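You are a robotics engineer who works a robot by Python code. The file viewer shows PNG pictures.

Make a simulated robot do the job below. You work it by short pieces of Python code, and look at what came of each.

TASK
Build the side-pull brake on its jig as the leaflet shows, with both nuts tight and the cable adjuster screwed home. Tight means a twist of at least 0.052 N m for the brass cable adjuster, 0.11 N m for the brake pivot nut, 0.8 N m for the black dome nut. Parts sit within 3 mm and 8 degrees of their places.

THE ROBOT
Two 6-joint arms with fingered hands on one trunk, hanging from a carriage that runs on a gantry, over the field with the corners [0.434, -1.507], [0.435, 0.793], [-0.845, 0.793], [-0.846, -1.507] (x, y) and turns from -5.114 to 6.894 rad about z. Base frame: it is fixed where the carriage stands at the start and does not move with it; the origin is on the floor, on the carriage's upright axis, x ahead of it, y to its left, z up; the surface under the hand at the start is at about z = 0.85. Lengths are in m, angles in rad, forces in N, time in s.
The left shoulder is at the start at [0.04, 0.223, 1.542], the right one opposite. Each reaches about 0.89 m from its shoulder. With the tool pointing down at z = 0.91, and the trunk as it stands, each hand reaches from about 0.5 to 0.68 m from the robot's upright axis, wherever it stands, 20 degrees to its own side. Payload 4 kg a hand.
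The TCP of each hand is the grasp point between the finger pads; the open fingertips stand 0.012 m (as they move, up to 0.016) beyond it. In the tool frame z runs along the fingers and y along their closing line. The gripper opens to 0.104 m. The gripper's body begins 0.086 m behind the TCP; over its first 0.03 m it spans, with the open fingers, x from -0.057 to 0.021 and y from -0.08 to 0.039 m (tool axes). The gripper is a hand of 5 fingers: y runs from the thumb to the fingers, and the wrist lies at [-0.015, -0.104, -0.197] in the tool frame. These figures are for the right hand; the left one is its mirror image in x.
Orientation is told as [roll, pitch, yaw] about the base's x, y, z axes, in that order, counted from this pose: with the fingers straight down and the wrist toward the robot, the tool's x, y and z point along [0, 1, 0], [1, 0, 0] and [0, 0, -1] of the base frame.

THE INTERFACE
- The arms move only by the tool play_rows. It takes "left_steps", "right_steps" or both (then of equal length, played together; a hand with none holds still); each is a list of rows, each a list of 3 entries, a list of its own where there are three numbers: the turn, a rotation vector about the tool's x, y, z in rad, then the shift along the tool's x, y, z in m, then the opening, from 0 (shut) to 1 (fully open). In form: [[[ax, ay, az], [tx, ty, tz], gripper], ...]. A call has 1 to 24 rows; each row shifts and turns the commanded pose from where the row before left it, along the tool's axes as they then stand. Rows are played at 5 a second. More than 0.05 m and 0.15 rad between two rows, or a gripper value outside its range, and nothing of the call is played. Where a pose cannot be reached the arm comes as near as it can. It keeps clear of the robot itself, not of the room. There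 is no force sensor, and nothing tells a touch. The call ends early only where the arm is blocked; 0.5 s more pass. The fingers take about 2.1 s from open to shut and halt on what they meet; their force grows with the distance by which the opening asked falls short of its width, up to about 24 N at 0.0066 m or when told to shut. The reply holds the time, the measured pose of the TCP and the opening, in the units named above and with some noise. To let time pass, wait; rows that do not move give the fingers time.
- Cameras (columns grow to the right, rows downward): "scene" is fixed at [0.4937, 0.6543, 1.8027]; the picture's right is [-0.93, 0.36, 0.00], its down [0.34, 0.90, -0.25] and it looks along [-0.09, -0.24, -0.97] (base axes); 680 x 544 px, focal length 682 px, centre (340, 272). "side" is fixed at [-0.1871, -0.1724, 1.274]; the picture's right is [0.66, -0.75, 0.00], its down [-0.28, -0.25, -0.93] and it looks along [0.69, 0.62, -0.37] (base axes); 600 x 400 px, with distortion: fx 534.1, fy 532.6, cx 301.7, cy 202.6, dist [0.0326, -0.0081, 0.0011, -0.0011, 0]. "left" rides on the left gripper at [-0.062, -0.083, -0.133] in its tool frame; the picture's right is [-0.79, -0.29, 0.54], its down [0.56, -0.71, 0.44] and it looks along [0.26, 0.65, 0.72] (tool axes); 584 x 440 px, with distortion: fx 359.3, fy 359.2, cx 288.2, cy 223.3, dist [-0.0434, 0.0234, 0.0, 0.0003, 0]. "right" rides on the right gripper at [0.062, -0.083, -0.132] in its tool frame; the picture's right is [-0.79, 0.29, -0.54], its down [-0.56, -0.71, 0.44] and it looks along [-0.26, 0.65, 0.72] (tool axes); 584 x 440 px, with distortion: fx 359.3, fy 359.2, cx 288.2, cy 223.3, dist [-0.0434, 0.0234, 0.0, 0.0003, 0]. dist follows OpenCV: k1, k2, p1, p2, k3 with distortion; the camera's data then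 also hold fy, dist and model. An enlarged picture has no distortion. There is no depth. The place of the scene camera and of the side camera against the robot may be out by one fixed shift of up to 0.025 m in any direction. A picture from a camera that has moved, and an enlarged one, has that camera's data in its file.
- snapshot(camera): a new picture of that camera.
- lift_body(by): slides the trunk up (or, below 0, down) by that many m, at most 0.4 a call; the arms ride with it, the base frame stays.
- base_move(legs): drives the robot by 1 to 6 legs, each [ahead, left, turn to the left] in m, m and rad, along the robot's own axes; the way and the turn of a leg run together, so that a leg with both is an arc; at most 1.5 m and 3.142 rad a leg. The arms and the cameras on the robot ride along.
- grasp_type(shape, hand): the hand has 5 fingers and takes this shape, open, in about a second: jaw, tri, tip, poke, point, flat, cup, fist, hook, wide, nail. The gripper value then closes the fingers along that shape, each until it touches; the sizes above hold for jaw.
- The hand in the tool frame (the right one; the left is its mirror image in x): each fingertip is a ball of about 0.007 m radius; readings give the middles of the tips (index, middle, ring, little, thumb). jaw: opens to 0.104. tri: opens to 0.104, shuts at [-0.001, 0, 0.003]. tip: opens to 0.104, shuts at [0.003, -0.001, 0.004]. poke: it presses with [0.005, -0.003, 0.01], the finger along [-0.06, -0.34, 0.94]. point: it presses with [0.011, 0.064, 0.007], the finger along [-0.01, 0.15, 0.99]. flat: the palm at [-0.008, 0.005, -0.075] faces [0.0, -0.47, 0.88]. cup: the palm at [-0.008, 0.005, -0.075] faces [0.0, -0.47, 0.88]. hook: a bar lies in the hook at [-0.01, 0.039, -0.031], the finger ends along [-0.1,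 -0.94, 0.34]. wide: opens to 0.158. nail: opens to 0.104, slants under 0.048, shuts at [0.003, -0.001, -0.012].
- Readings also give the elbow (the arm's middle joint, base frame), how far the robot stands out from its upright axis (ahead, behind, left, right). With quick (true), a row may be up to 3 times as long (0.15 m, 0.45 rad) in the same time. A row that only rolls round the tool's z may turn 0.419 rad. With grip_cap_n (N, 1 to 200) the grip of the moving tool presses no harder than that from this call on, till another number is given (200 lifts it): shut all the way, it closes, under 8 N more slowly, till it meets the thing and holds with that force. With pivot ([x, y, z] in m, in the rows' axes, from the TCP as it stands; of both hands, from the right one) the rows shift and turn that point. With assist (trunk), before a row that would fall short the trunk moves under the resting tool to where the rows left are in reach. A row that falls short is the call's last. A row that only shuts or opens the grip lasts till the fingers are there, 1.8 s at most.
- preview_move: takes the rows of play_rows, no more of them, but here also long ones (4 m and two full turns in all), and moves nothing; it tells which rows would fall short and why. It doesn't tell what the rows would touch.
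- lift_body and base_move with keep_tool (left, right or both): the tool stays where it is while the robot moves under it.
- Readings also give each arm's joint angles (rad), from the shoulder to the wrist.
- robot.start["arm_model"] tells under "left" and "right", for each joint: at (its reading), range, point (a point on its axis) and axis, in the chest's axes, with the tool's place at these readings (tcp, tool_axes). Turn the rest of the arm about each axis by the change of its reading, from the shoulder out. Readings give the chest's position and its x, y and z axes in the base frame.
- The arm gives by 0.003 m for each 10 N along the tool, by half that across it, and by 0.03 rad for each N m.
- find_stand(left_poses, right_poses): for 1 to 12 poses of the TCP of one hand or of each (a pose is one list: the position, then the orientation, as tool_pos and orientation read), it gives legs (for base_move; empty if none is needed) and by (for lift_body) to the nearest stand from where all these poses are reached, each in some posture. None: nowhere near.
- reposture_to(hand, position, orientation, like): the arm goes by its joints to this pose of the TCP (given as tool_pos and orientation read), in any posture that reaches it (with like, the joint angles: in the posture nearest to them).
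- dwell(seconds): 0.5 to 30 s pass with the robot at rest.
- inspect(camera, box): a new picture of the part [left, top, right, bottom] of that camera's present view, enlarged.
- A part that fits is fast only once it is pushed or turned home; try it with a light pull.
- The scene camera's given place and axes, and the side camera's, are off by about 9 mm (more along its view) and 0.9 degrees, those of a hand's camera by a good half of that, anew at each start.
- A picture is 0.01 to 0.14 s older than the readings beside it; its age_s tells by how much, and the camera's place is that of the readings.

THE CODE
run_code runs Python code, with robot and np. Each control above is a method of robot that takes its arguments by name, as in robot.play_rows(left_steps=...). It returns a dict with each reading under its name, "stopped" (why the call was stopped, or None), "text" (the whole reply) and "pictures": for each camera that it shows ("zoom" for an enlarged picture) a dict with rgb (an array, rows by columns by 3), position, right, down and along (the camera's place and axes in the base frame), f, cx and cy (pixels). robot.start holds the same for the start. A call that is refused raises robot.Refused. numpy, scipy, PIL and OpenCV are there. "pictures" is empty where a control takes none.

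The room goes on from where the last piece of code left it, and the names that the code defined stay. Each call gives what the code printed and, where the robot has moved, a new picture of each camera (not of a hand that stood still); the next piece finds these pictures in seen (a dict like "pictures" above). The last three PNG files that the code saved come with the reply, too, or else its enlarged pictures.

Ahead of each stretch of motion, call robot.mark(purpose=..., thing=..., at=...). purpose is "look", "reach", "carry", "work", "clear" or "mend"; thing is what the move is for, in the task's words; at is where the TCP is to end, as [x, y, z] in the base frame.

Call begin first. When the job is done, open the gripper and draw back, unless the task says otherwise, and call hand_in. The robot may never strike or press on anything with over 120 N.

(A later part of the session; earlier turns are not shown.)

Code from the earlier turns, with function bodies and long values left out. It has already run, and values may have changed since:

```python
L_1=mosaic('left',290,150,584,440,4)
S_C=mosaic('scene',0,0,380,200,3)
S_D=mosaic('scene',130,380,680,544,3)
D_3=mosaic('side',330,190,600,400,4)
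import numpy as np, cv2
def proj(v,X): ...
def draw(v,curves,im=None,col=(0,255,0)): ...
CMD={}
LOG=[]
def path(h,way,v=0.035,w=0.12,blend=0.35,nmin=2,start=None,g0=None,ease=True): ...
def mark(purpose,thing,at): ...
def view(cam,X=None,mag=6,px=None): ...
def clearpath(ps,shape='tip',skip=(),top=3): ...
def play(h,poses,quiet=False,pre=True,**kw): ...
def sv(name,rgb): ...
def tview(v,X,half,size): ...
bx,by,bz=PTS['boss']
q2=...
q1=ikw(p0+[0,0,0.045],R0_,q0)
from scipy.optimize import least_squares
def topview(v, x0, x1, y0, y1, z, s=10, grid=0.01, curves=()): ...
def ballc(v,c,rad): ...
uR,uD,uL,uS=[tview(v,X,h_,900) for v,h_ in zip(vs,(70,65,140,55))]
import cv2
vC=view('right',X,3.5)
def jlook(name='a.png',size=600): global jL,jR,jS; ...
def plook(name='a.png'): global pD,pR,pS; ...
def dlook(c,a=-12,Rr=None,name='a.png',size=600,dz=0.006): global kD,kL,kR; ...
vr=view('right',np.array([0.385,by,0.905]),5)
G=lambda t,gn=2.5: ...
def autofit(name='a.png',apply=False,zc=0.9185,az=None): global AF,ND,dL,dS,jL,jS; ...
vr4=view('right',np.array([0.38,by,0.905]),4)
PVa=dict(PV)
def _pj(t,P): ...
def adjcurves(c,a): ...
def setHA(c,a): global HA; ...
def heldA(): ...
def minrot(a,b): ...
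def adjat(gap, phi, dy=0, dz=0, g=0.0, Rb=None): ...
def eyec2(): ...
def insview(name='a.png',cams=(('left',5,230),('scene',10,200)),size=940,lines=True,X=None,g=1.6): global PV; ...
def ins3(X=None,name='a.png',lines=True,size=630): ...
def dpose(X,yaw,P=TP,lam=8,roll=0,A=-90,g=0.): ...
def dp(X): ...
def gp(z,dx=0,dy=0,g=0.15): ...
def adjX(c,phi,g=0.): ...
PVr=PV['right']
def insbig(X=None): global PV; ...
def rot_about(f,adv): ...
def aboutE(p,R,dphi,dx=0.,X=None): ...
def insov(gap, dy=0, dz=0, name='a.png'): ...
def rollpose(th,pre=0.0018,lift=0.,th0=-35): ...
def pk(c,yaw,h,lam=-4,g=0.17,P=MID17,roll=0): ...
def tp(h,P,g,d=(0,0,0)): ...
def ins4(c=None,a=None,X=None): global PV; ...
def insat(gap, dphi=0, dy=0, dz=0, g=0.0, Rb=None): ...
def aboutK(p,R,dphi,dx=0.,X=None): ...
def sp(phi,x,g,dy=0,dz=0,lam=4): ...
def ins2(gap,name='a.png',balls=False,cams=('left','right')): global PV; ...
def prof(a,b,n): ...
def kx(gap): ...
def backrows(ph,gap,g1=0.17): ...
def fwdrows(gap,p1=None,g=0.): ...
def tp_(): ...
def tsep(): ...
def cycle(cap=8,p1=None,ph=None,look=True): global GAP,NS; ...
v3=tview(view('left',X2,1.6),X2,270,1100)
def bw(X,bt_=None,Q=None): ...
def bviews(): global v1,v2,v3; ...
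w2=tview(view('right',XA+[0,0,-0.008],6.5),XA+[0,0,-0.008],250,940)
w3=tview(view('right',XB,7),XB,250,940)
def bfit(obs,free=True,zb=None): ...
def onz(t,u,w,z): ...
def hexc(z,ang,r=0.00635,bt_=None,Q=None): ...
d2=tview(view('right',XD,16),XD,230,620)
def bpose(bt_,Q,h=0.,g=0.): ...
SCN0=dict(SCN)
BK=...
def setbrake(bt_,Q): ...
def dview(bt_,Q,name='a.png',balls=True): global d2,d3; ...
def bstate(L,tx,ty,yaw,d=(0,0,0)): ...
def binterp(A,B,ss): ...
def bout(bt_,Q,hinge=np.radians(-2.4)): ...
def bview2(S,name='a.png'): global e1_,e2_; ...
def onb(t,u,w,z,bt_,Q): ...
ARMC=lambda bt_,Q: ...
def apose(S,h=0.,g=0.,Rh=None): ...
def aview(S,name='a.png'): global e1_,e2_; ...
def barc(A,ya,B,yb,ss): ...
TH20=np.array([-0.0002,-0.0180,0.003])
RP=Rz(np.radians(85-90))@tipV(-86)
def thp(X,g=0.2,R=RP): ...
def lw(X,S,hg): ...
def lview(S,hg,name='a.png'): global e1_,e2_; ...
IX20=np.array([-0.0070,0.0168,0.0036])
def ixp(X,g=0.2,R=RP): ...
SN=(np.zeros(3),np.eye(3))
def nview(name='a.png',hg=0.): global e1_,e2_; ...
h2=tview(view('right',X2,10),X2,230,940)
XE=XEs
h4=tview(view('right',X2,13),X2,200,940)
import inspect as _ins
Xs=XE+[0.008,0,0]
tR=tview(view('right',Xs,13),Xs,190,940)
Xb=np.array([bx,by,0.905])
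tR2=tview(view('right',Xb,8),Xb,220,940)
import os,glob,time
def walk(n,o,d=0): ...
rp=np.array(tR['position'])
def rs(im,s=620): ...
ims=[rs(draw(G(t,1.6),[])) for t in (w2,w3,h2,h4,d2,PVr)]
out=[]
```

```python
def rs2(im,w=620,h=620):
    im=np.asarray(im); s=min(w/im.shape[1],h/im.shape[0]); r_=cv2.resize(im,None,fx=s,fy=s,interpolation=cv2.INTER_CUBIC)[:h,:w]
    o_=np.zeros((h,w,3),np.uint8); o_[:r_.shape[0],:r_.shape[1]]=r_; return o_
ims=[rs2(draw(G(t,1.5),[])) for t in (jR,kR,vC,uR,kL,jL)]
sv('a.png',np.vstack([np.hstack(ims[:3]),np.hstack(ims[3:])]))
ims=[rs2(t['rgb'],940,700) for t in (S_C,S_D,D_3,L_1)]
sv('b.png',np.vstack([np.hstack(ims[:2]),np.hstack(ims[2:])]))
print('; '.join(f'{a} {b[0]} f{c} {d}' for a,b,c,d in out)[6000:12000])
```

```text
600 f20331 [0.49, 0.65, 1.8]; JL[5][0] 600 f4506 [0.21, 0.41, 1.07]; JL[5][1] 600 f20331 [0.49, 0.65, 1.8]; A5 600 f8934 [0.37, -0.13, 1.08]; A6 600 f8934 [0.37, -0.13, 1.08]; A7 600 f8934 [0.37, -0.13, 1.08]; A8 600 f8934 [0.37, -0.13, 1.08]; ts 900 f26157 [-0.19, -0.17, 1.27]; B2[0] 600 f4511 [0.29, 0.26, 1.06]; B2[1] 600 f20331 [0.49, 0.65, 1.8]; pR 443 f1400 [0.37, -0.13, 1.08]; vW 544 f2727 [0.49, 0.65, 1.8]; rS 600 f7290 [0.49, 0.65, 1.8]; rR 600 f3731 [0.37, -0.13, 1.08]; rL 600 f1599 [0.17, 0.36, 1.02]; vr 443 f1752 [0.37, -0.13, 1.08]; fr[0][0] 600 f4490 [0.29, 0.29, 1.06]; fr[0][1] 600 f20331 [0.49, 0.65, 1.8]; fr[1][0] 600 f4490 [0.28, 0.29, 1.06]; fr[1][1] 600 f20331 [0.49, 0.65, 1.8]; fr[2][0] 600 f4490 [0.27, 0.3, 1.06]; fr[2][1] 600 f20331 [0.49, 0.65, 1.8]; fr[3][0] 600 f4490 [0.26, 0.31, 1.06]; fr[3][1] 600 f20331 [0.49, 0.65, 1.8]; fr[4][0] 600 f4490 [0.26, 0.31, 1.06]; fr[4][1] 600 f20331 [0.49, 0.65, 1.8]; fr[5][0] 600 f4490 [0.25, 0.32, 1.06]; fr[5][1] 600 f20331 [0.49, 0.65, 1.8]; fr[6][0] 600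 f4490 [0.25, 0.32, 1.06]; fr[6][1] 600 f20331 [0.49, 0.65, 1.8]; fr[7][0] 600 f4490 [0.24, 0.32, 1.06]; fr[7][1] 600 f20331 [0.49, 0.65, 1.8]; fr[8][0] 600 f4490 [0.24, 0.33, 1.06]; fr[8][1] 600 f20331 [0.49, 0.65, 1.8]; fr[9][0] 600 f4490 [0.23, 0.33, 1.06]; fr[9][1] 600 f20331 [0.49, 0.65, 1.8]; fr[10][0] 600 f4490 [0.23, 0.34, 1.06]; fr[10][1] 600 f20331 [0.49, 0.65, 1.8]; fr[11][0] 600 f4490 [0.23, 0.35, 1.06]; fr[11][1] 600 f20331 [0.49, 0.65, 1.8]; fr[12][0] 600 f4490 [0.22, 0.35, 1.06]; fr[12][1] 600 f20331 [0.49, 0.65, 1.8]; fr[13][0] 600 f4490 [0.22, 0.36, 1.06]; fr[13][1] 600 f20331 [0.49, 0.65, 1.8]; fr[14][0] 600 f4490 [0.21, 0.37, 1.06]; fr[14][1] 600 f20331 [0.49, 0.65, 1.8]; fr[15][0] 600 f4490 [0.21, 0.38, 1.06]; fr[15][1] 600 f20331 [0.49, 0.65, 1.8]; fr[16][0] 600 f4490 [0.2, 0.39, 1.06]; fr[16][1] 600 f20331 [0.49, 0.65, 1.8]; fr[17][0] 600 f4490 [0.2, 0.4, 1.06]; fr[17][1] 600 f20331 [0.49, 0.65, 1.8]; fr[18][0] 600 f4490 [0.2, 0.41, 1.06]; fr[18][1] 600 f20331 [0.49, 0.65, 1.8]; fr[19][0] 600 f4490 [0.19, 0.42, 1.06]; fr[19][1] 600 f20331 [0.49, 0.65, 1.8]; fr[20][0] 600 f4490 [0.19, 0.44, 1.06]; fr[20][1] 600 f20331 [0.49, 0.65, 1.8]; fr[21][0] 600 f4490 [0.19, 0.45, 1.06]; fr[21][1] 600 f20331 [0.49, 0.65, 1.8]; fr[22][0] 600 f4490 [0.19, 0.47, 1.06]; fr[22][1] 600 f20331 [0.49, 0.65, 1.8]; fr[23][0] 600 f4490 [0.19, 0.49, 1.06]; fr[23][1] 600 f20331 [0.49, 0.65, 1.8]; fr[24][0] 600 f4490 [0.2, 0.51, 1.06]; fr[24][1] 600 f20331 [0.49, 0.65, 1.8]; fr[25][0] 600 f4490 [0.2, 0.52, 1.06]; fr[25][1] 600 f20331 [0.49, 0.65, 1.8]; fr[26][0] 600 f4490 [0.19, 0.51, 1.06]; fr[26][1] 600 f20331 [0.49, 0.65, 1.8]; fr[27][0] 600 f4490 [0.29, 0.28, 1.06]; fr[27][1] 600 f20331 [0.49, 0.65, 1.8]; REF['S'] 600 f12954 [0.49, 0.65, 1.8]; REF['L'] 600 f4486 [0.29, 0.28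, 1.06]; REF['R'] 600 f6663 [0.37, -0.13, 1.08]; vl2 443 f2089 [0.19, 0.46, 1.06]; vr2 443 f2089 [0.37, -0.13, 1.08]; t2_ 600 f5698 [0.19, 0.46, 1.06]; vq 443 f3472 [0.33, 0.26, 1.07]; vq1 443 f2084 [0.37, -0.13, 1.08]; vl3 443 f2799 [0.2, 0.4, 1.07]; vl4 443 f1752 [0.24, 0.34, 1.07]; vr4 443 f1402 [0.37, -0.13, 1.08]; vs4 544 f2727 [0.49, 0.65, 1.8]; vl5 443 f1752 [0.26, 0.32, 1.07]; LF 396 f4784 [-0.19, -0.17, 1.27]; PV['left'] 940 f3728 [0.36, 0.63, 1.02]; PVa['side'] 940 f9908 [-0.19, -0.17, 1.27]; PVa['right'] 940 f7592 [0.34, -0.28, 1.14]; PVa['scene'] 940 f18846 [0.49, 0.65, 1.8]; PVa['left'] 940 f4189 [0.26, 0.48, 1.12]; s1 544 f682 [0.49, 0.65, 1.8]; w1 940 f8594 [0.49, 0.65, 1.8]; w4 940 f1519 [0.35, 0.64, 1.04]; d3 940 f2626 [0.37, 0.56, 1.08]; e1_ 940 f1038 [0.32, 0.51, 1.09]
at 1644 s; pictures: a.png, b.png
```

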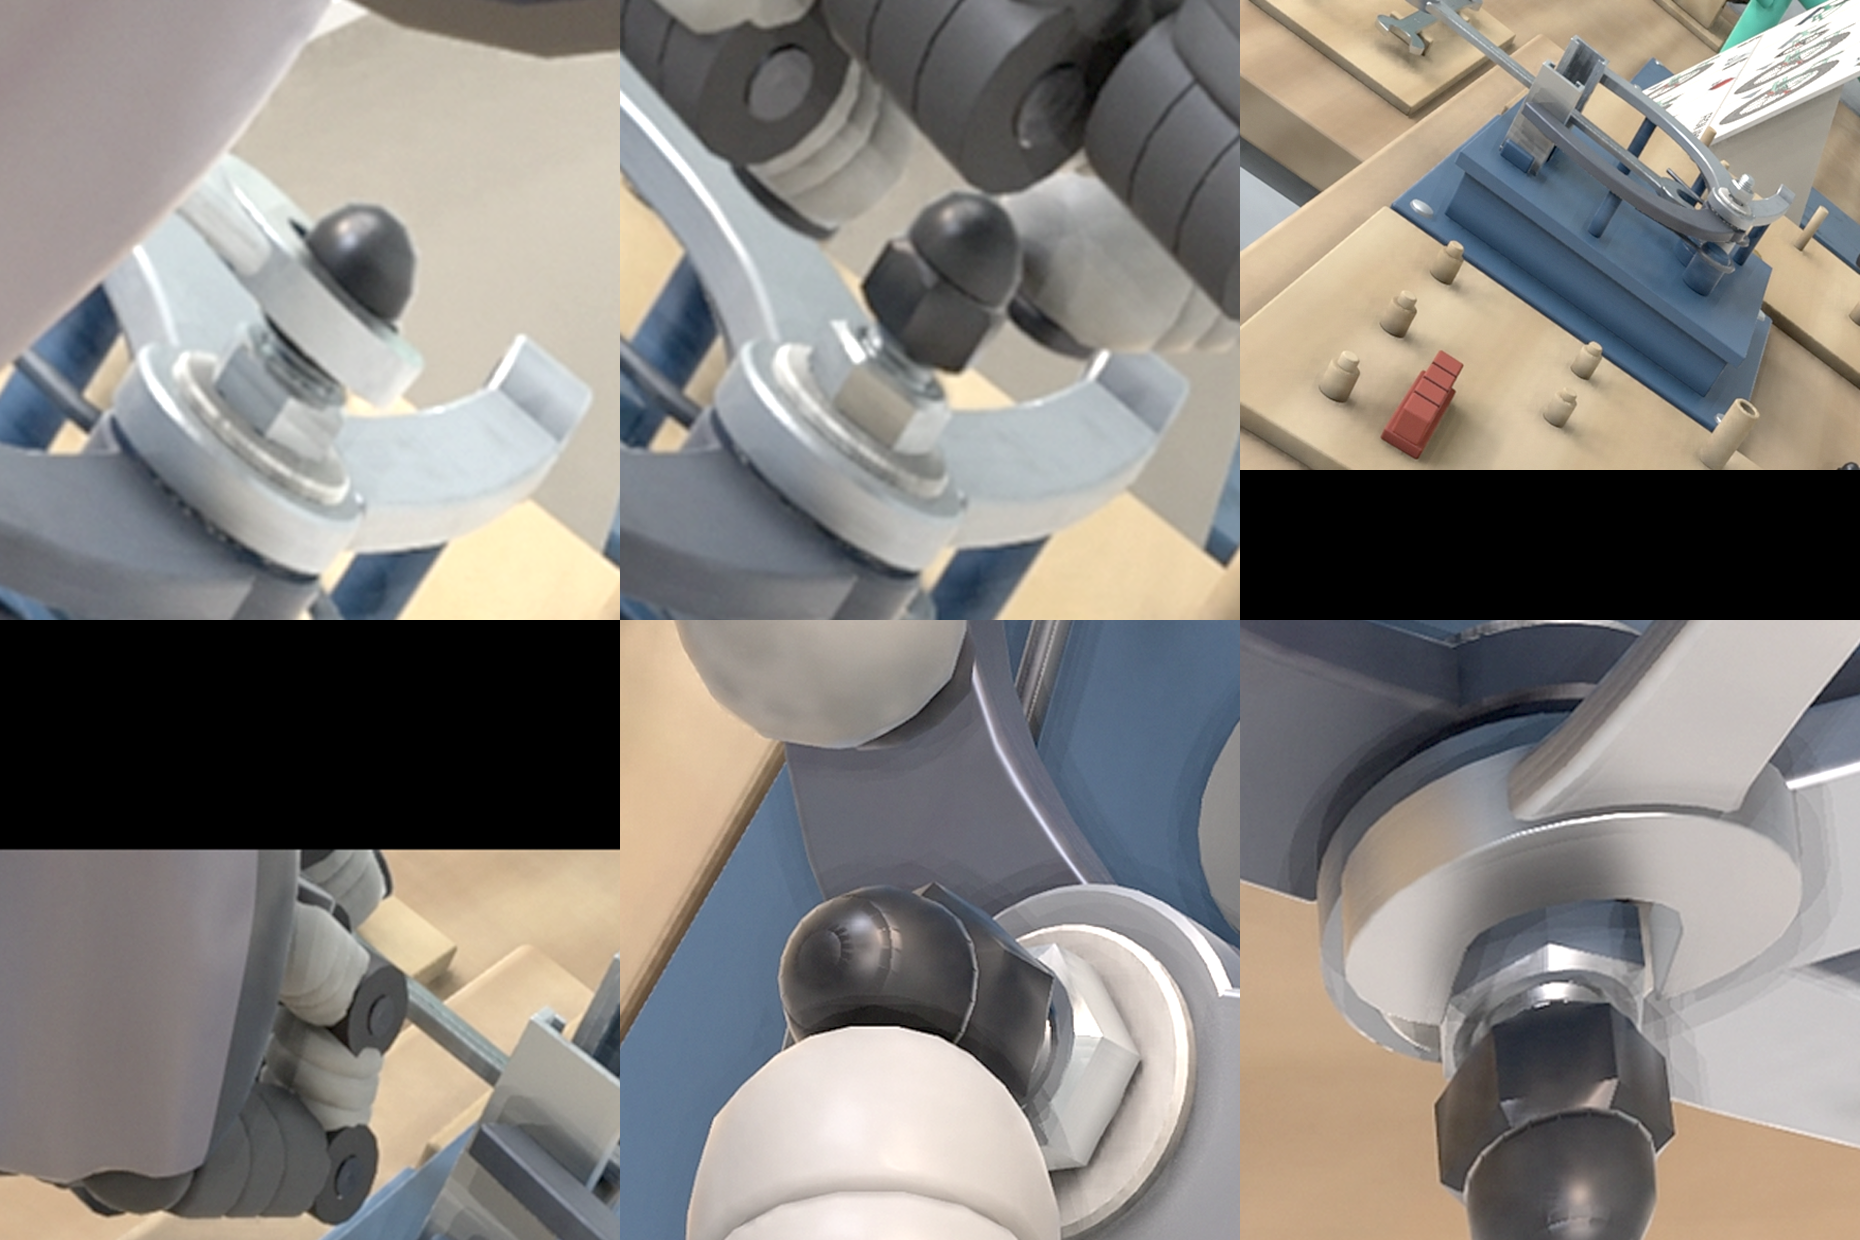

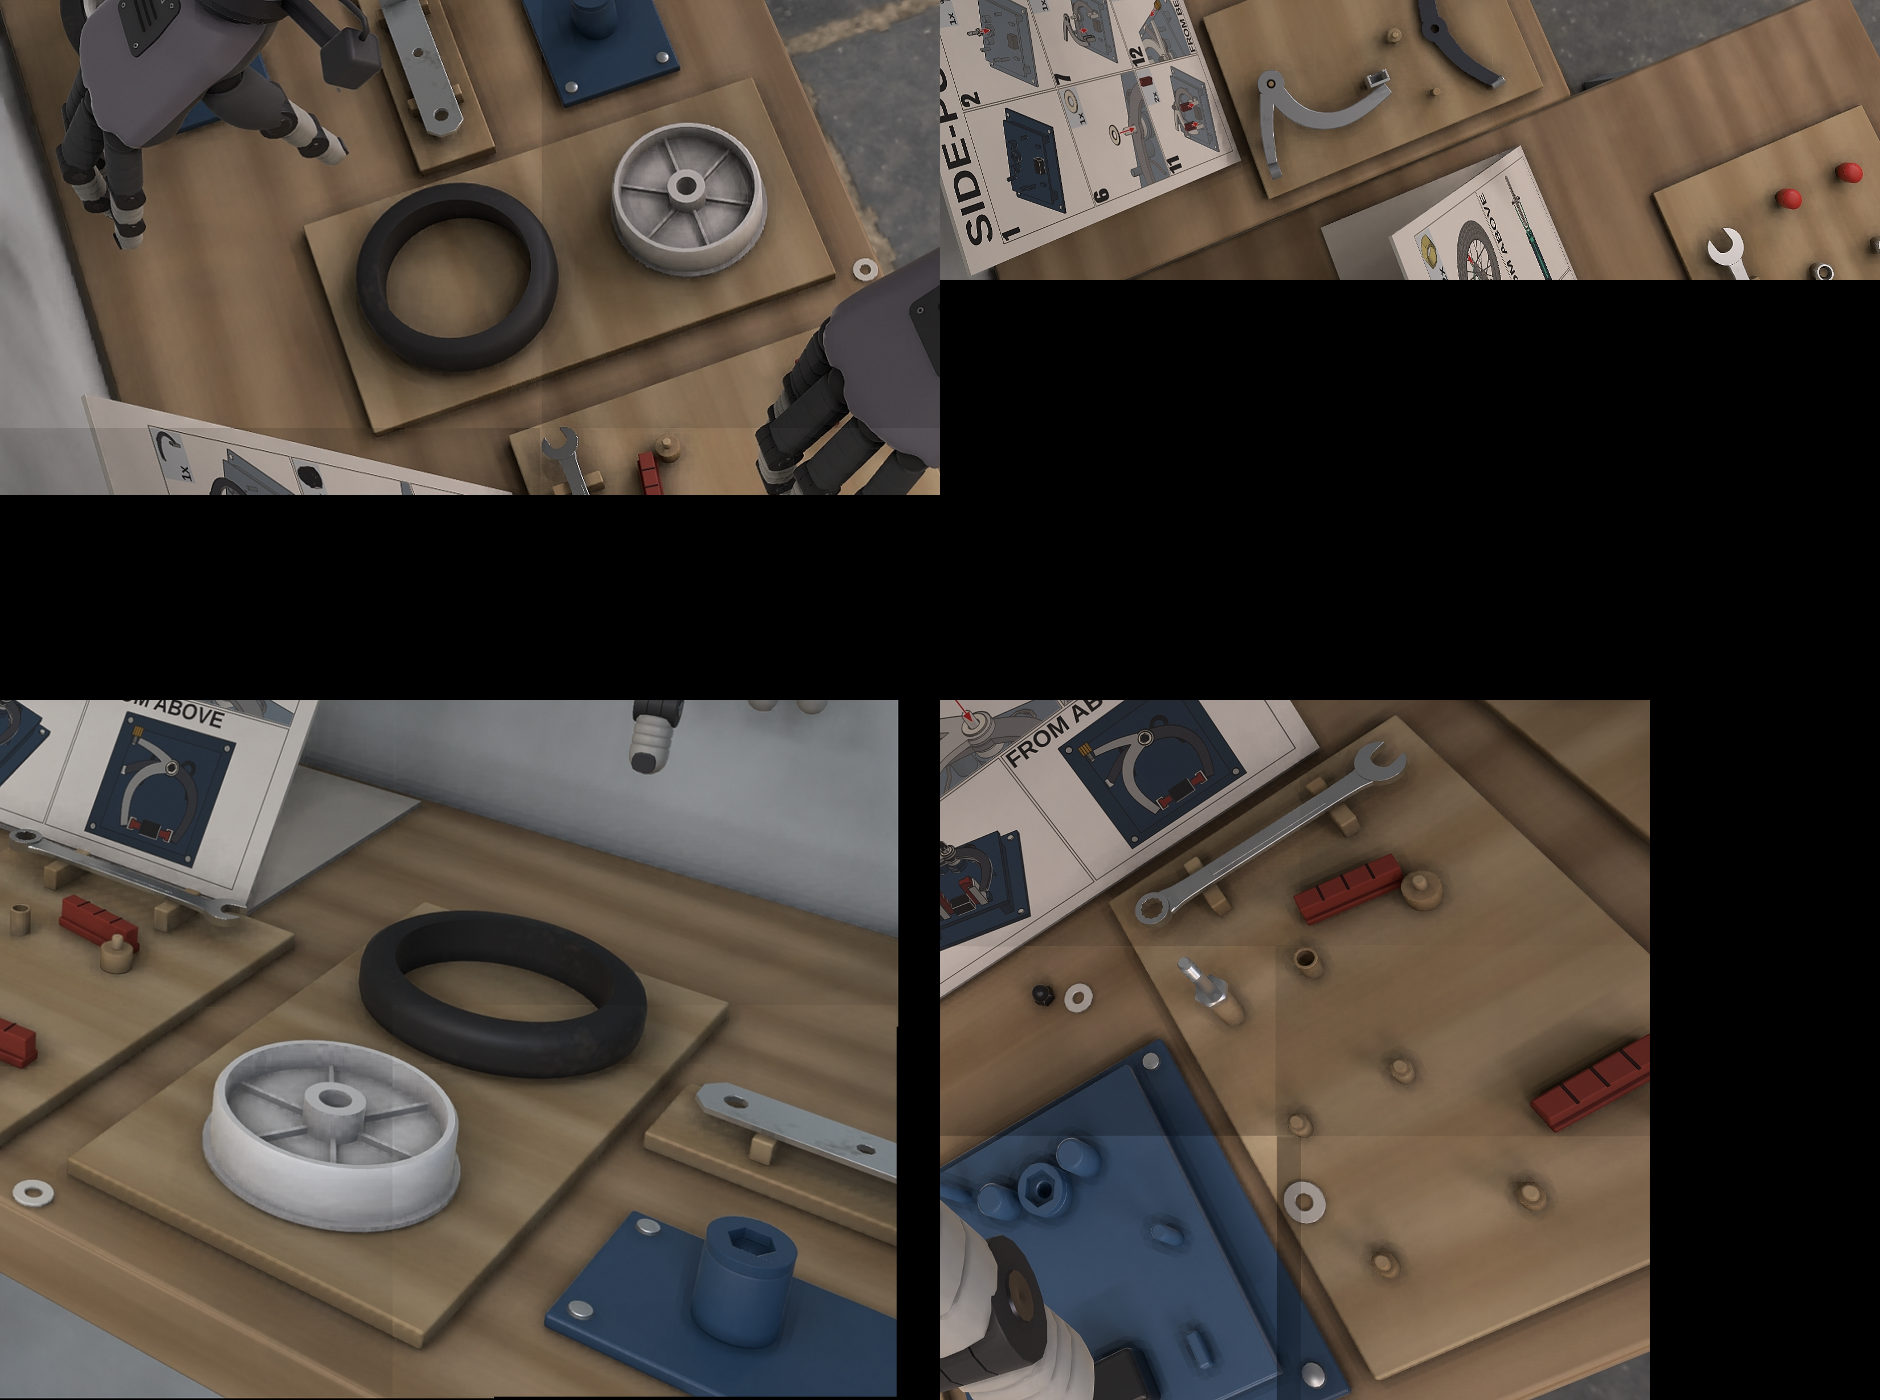

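```python
LEG=[np.array([[bx,by,0.903],[bx-0.0438*np.cos(np.radians(a)),by+0.0438*np.sin(np.radians(a)),0.903]]) for a in (-32,52)]
LEG=[np.linspace(l[0],l[1],20) for l in LEG]
ims=[]
for nm in ['vA','vW','vs4','vSc','vSc2','pS','vS2','vS','vs_','s1','vSw','v1']:
    v=globals()[nm]
    try:
        im=topview({k:x for k,x in v.items() if not isinstance(k,tuple)},0.335,0.425,by-0.055,by+0.055,0.903,4.2,curves=[l[-6:] for l in LEG])
    except Exception as e:
        print(nm,e); continue
    im=rs2(im,470,390).copy(); cv2.putText(im,nm,(5,25),0,0.8,(255,255,0),2); ims.append(im)
while len(ims)%4: ims.append(np.zeros_like(ims[0]))
sv('a.png',np.vstack([np.hstack(ims[i:i+4]) for i in range(0,len(ims),4)]))
ims=[]
for t in (vC,vr4,pR,vr,PVa['right'],tR2):
    vv={k:x for k,x in t.items() if not isinstance(k,tuple)}
    X=np.array([0.385,0.465,0.903]); u,w=proj(vv,X); s=np.linalg.norm(np.array(proj(vv,X+np.array(vv['right'])*0.001))-[u,w])
    ims.append(draw(G(tview(vv,X,s*42,620),1.5),[l[-6:] for l in LEG]))
sv('b.png',np.vstack([np.hstack(ims[:3]),np.hstack(ims[3:])]))
```

```text
s1 'cam'
at 1644 s; pictures: a.png, b.png
```

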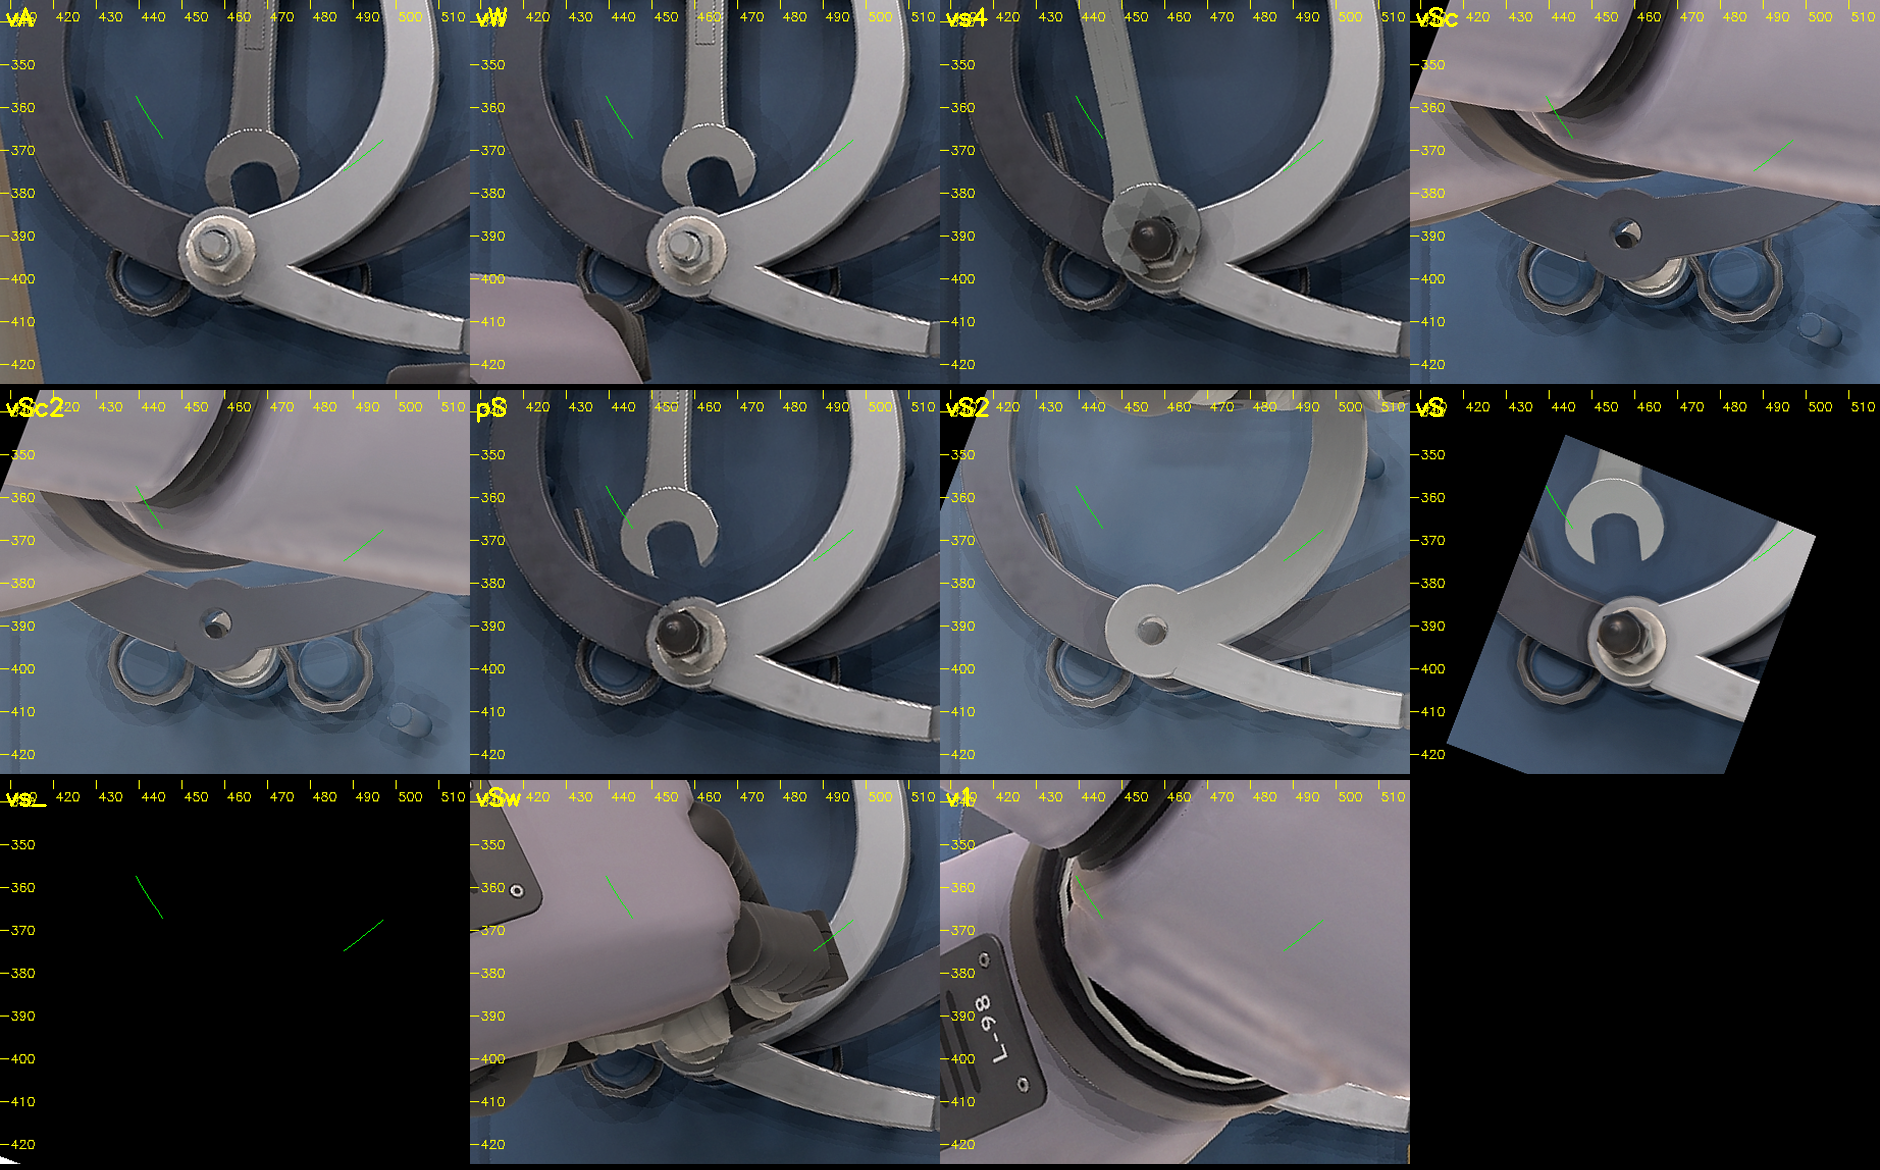

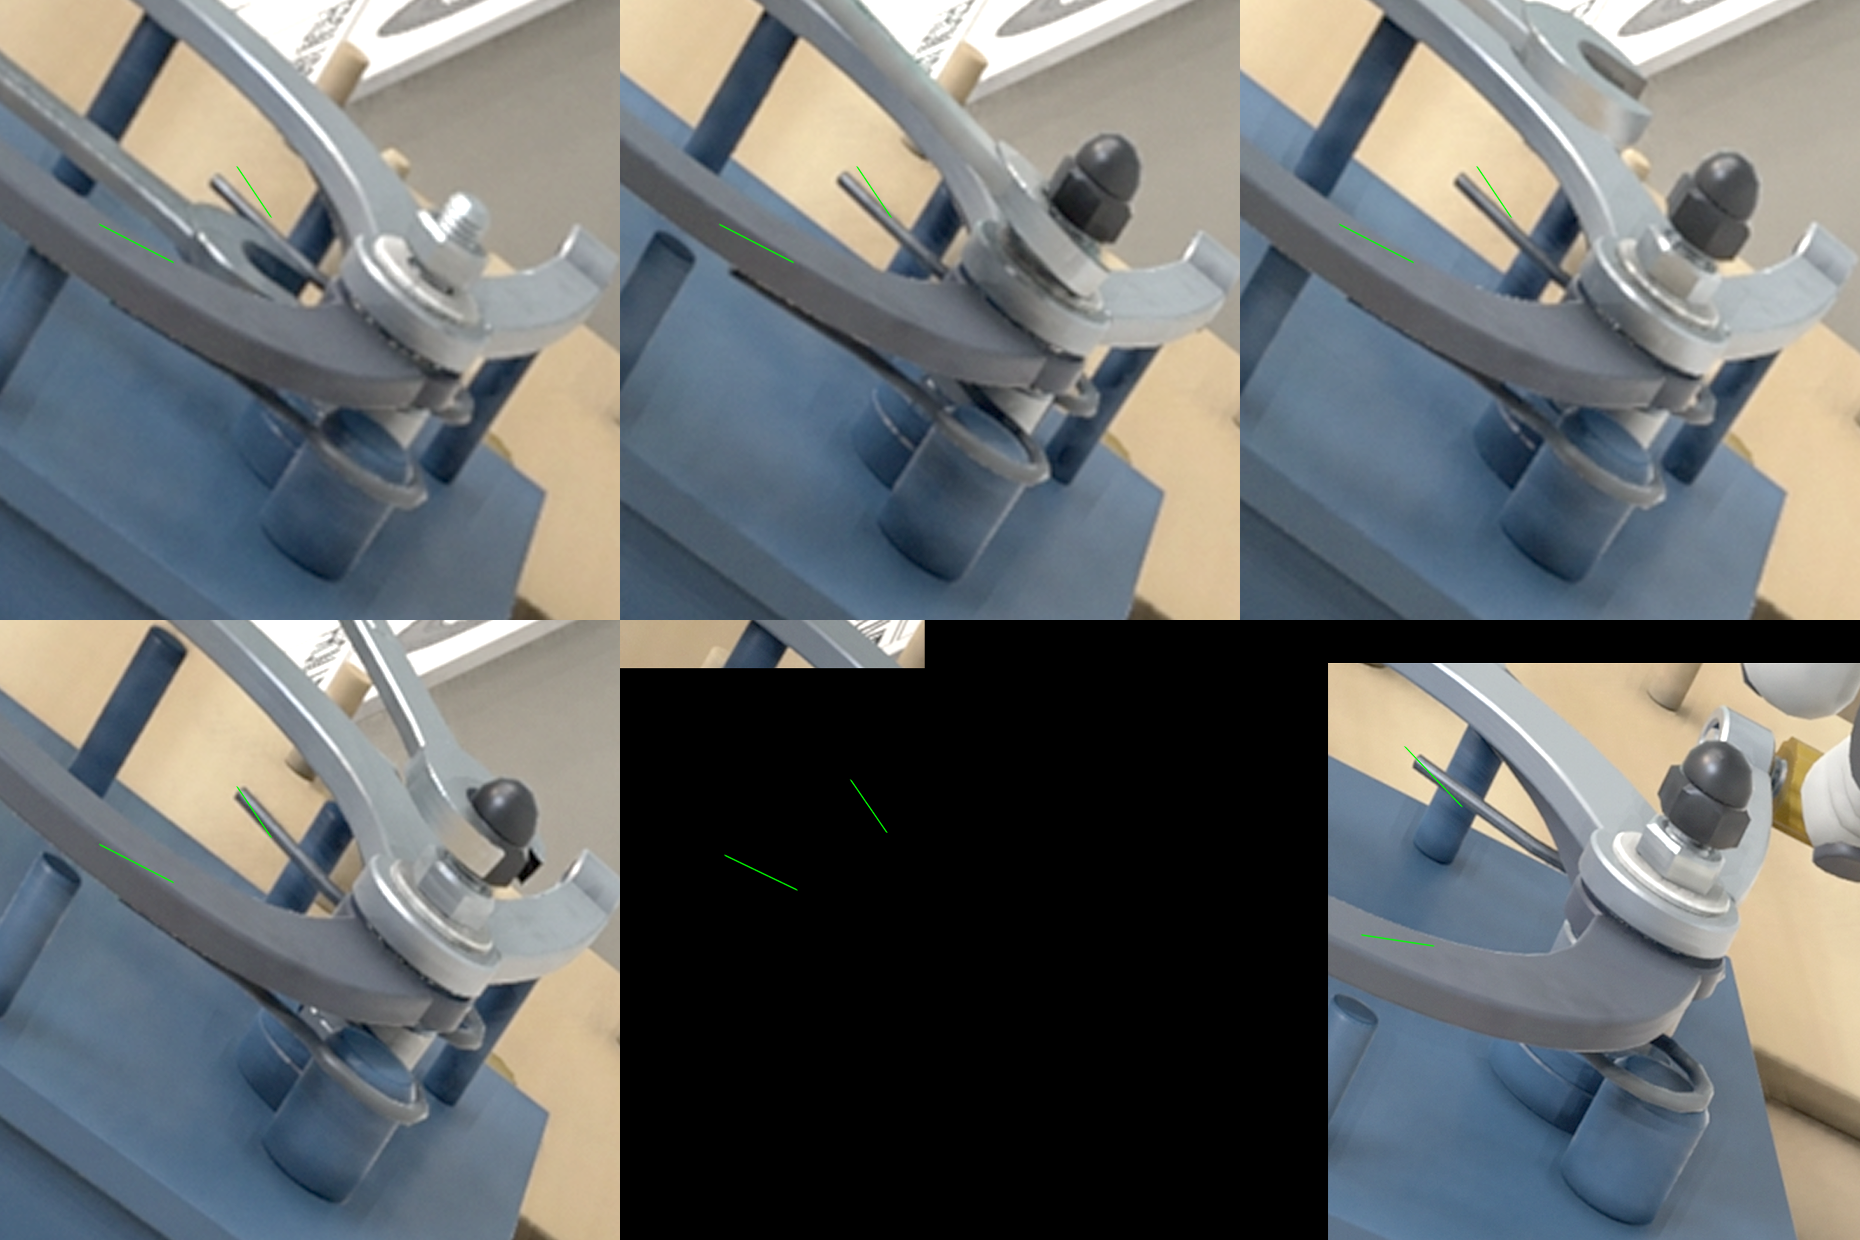

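```python
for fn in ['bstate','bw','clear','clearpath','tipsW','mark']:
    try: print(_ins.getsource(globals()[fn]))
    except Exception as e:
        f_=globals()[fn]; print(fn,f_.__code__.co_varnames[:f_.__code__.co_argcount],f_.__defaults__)
print(SN)
setbrake(SN[0]+np.array([0,0.001,0.0025]),SN[1])
TH35=np.array([-0.0002,-0.0258,0.0028])
def th35(X,R=RP): return np.asarray(X,float)-R@TH35,R,0.35
for X in ([0.3645,0.452,0.925],[0.3645,0.452,0.9045],[0.3645,0.4415,0.9045]):
    print(X); print(clearpath([th35(X)],'tip',top=6))
print(RP.round(3))
```

```text
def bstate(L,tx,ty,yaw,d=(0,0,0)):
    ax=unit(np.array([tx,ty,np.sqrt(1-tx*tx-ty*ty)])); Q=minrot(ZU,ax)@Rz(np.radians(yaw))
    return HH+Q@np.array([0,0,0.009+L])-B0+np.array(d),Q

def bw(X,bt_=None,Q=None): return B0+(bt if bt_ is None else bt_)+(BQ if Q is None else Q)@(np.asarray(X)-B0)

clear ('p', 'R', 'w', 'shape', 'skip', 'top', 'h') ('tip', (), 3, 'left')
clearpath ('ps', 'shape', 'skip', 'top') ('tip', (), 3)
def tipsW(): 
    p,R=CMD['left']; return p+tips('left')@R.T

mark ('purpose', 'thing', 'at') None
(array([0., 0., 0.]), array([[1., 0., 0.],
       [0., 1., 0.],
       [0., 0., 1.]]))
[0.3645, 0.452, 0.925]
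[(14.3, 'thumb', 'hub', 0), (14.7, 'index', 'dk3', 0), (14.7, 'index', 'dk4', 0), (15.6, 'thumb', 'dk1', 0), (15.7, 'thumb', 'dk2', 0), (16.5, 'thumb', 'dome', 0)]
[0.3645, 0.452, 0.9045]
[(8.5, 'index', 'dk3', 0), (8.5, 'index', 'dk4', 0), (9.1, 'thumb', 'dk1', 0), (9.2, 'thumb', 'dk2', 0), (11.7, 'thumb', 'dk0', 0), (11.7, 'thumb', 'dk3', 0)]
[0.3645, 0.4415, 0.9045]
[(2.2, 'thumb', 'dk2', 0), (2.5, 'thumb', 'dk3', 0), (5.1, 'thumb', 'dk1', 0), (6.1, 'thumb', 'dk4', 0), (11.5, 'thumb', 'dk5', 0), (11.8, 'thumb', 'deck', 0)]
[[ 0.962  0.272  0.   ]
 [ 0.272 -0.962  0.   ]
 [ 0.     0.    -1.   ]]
at 1644 s; pictures: none, as the robot has not moved
```

```python
Xa=np.array([0.3635,0.4535,0.922])
ps=path('left',[th35([0.380,0.458,0.952]),th35([0.366,0.454,0.94]),th35(Xa)],v=0.012,g0=0.2)
print(clearpath(ps,'tip',top=3))
mark('mend','spring (turned on the bolt, loop riding on its post)',th35(Xa)[0])
play('left',ps,quiet=True)
print(CMD['left'][0],LOG[-1]['left_tool_pos']); tp_()
def sprview(name='a.png',ang=(-32,-43.3)):
    global q1,q2
    X=np.array([0.378,0.445,0.903]); X2=np.array([0.385,0.465,0.905])
    q1=tview(view('left',X,2.6),X,210,940); q2=tview(view('right',X2,6),X2,250,940)
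    cs=[]
    for a in ang:
        e=np.array([bx-0.0437*np.cos(np.radians(a)),by+0.0437*np.sin(np.radians(a)),0.903]); cs.append(ballc(q1,e,0.001))
    p,R=CMD['left']; tb_=p+R@np.array(LOG[-1]['left_fingertips'][4])
    sv(name,np.hstack([draw(G(q1,1.7),cs+[ballc(q1,tb_,0.007)]),draw(G(q2,1.6),[ballc(q2,tb_,0.007)])]))
sprview()
```

```text
[(6.8, 'thumb', 'dome', 1), (11.4, 'index', 'dk3', 6), (11.4, 'index', 'dk4', 6)]
[0.3707 0.4287 0.9248] [0.3721, 0.4285, 0.9254]
[[-7.9, 24.3, 4.2], [0.6, -26.5, 3.4]]
at 1645 s; pictures: scene, left, side, a.png
```

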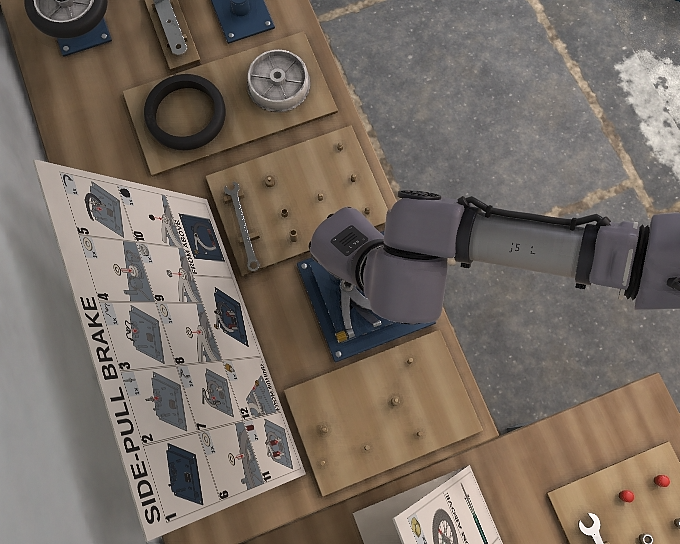

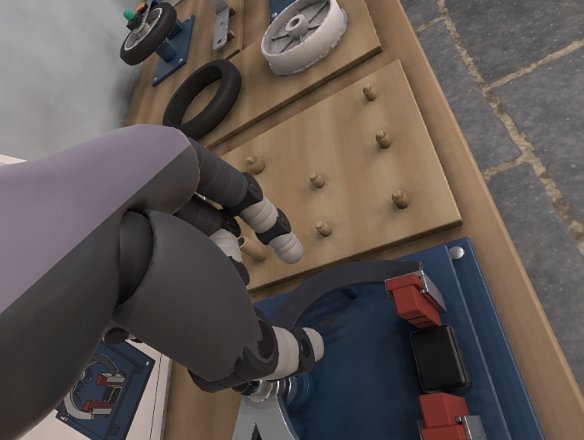

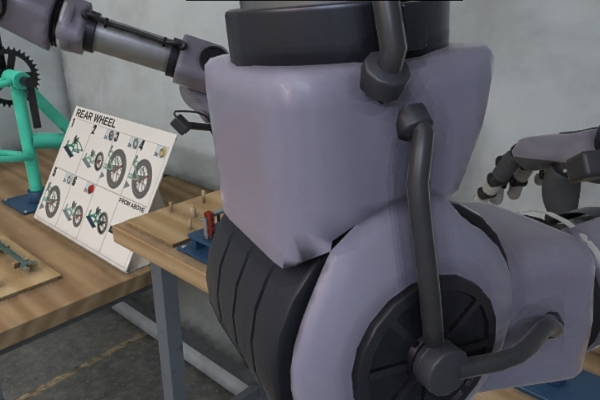

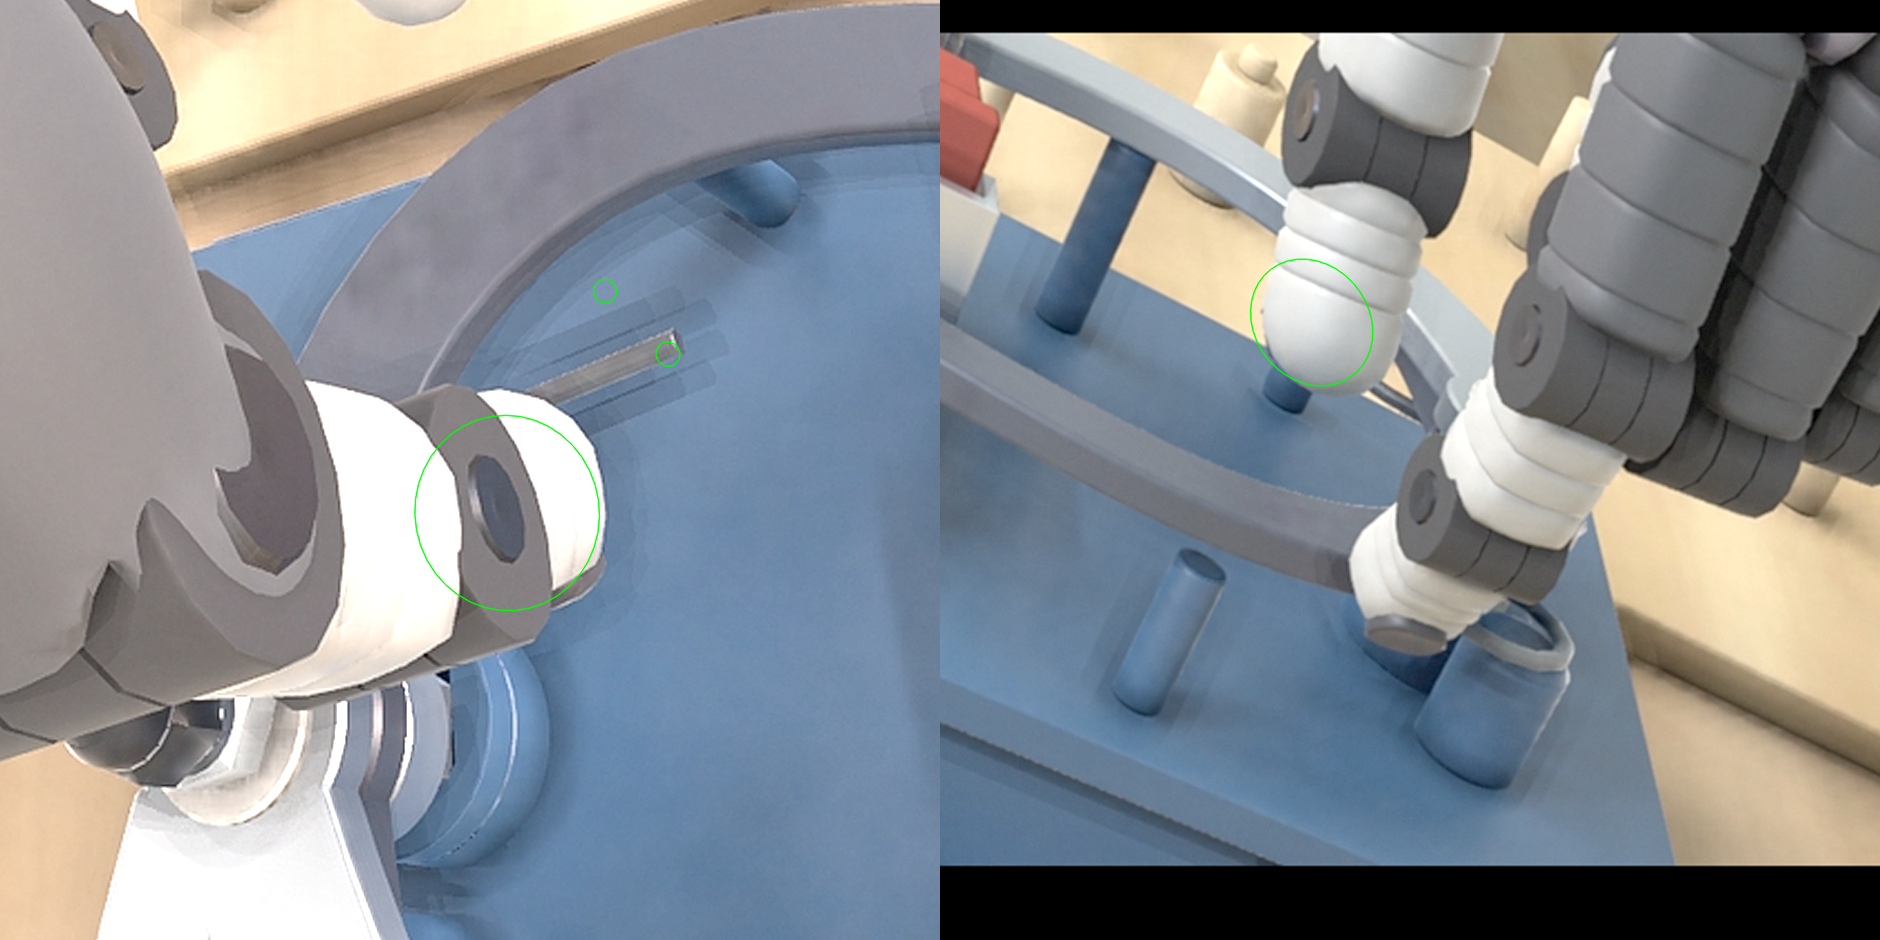

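```python
def tri2(ob):
    def f(X): return np.concatenate([(np.array(proj(t,X))-[u,w])/t['f']*1000 for t,u,w in ob])
    s=least_squares(f,np.array([0.36,0.44,0.903]),x_scale=0.001); return s.x,s.fun
print(tri2([(v3,644,262),(q1,676,341)]))
for z in (0.901,0.903,0.905):
    print(z,onz(q1,676,341,z).round(4) if hasattr(onz(q1,676,341,z),'round') else onz(q1,676,341,z), np.round(onz(q1,545,393,z),4), np.round(onz(v3,644,262,z),4))
# the boss (top rim 0.895) as a check of the camera's place
X=np.array([bx,by,0.895]); th=np.linspace(0,2*np.pi,80)
cs=[np.c_[bx+0.011*np.cos(th),by+0.011*np.sin(th),np.full(80,z)] for z in (0.895,0.884)]+[np.c_[0.35494+0.0027*np.cos(th),0.4200+0.0027*np.sin(th),np.full(80,0.884)]]
t5=tview(view('left',X,4),X,150,940)
sv('a.png',np.hstack([draw(G(q1,1.7),cs),draw(G(t5,1.7),cs)]))
```

```text
(array([0.3602, 0.4357, 0.8954]), array([-0.0037, -0.0094,  0.0033,  0.0084]))
0.901 [0.3577 0.4376] [0.3709 0.4393] [0.3589 0.4378]
0.903 [0.3567 0.4384] [0.3698 0.44  ] [0.3584 0.4386]
0.905 [0.3558 0.4391] [0.3687 0.4407] [0.358  0.4393]
at 1645 s; pictures: a.png
```

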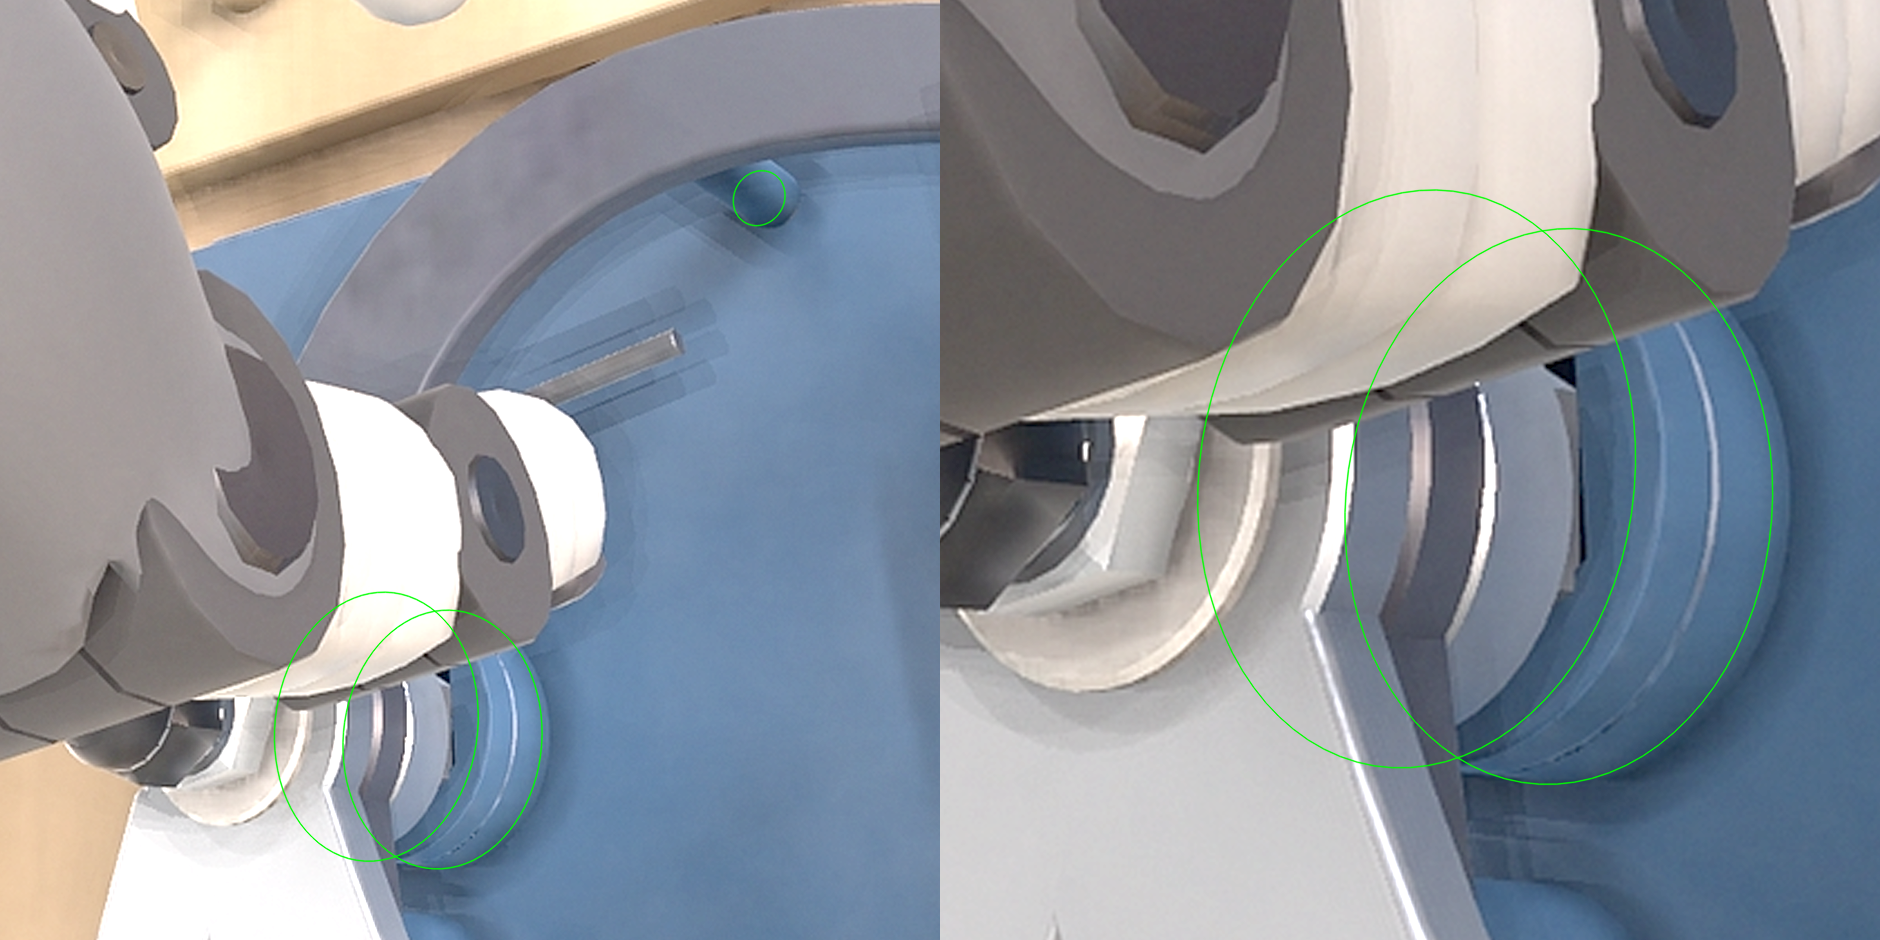

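```python
Xe=np.array([0.3622,0.4432,0.9040])
ps=path('left',[th35([0.3628,0.4525,0.9065]),th35([0.3624,0.4505,0.9043])],v=0.006,g0=0.35)
ps+=[th35([0.3622,y_,0.9040]) for y_ in np.linspace(0.449,Xe[1],5)]
mark('mend','spring (turn its loops back over their posts)',th35(Xe)[0])
play('left',ps,quiet=True)
print(CMD['left'][0],LOG[-1]['left_tool_pos']); tp_()
sprview()
tR=tview(view('right',Xs,13),Xs,190,940)
t5=tview(view('scene',[0.40,0.47,0.905],8),np.array([0.40,0.47,0.905]),220,940)
sv('b.png',np.hstack([draw(G(tR,1.6),eyec2()),draw(G(t5,1.6),[])]))
```

```text
[0.3694 0.4184 0.9068] [0.3696, 0.4194, 0.9062]
[[-7.9, 24.3, 4.2], [-0.5, -26.7, 2.7]]
at 1648 s; pictures: scene, left, side, a.png, b.png
```

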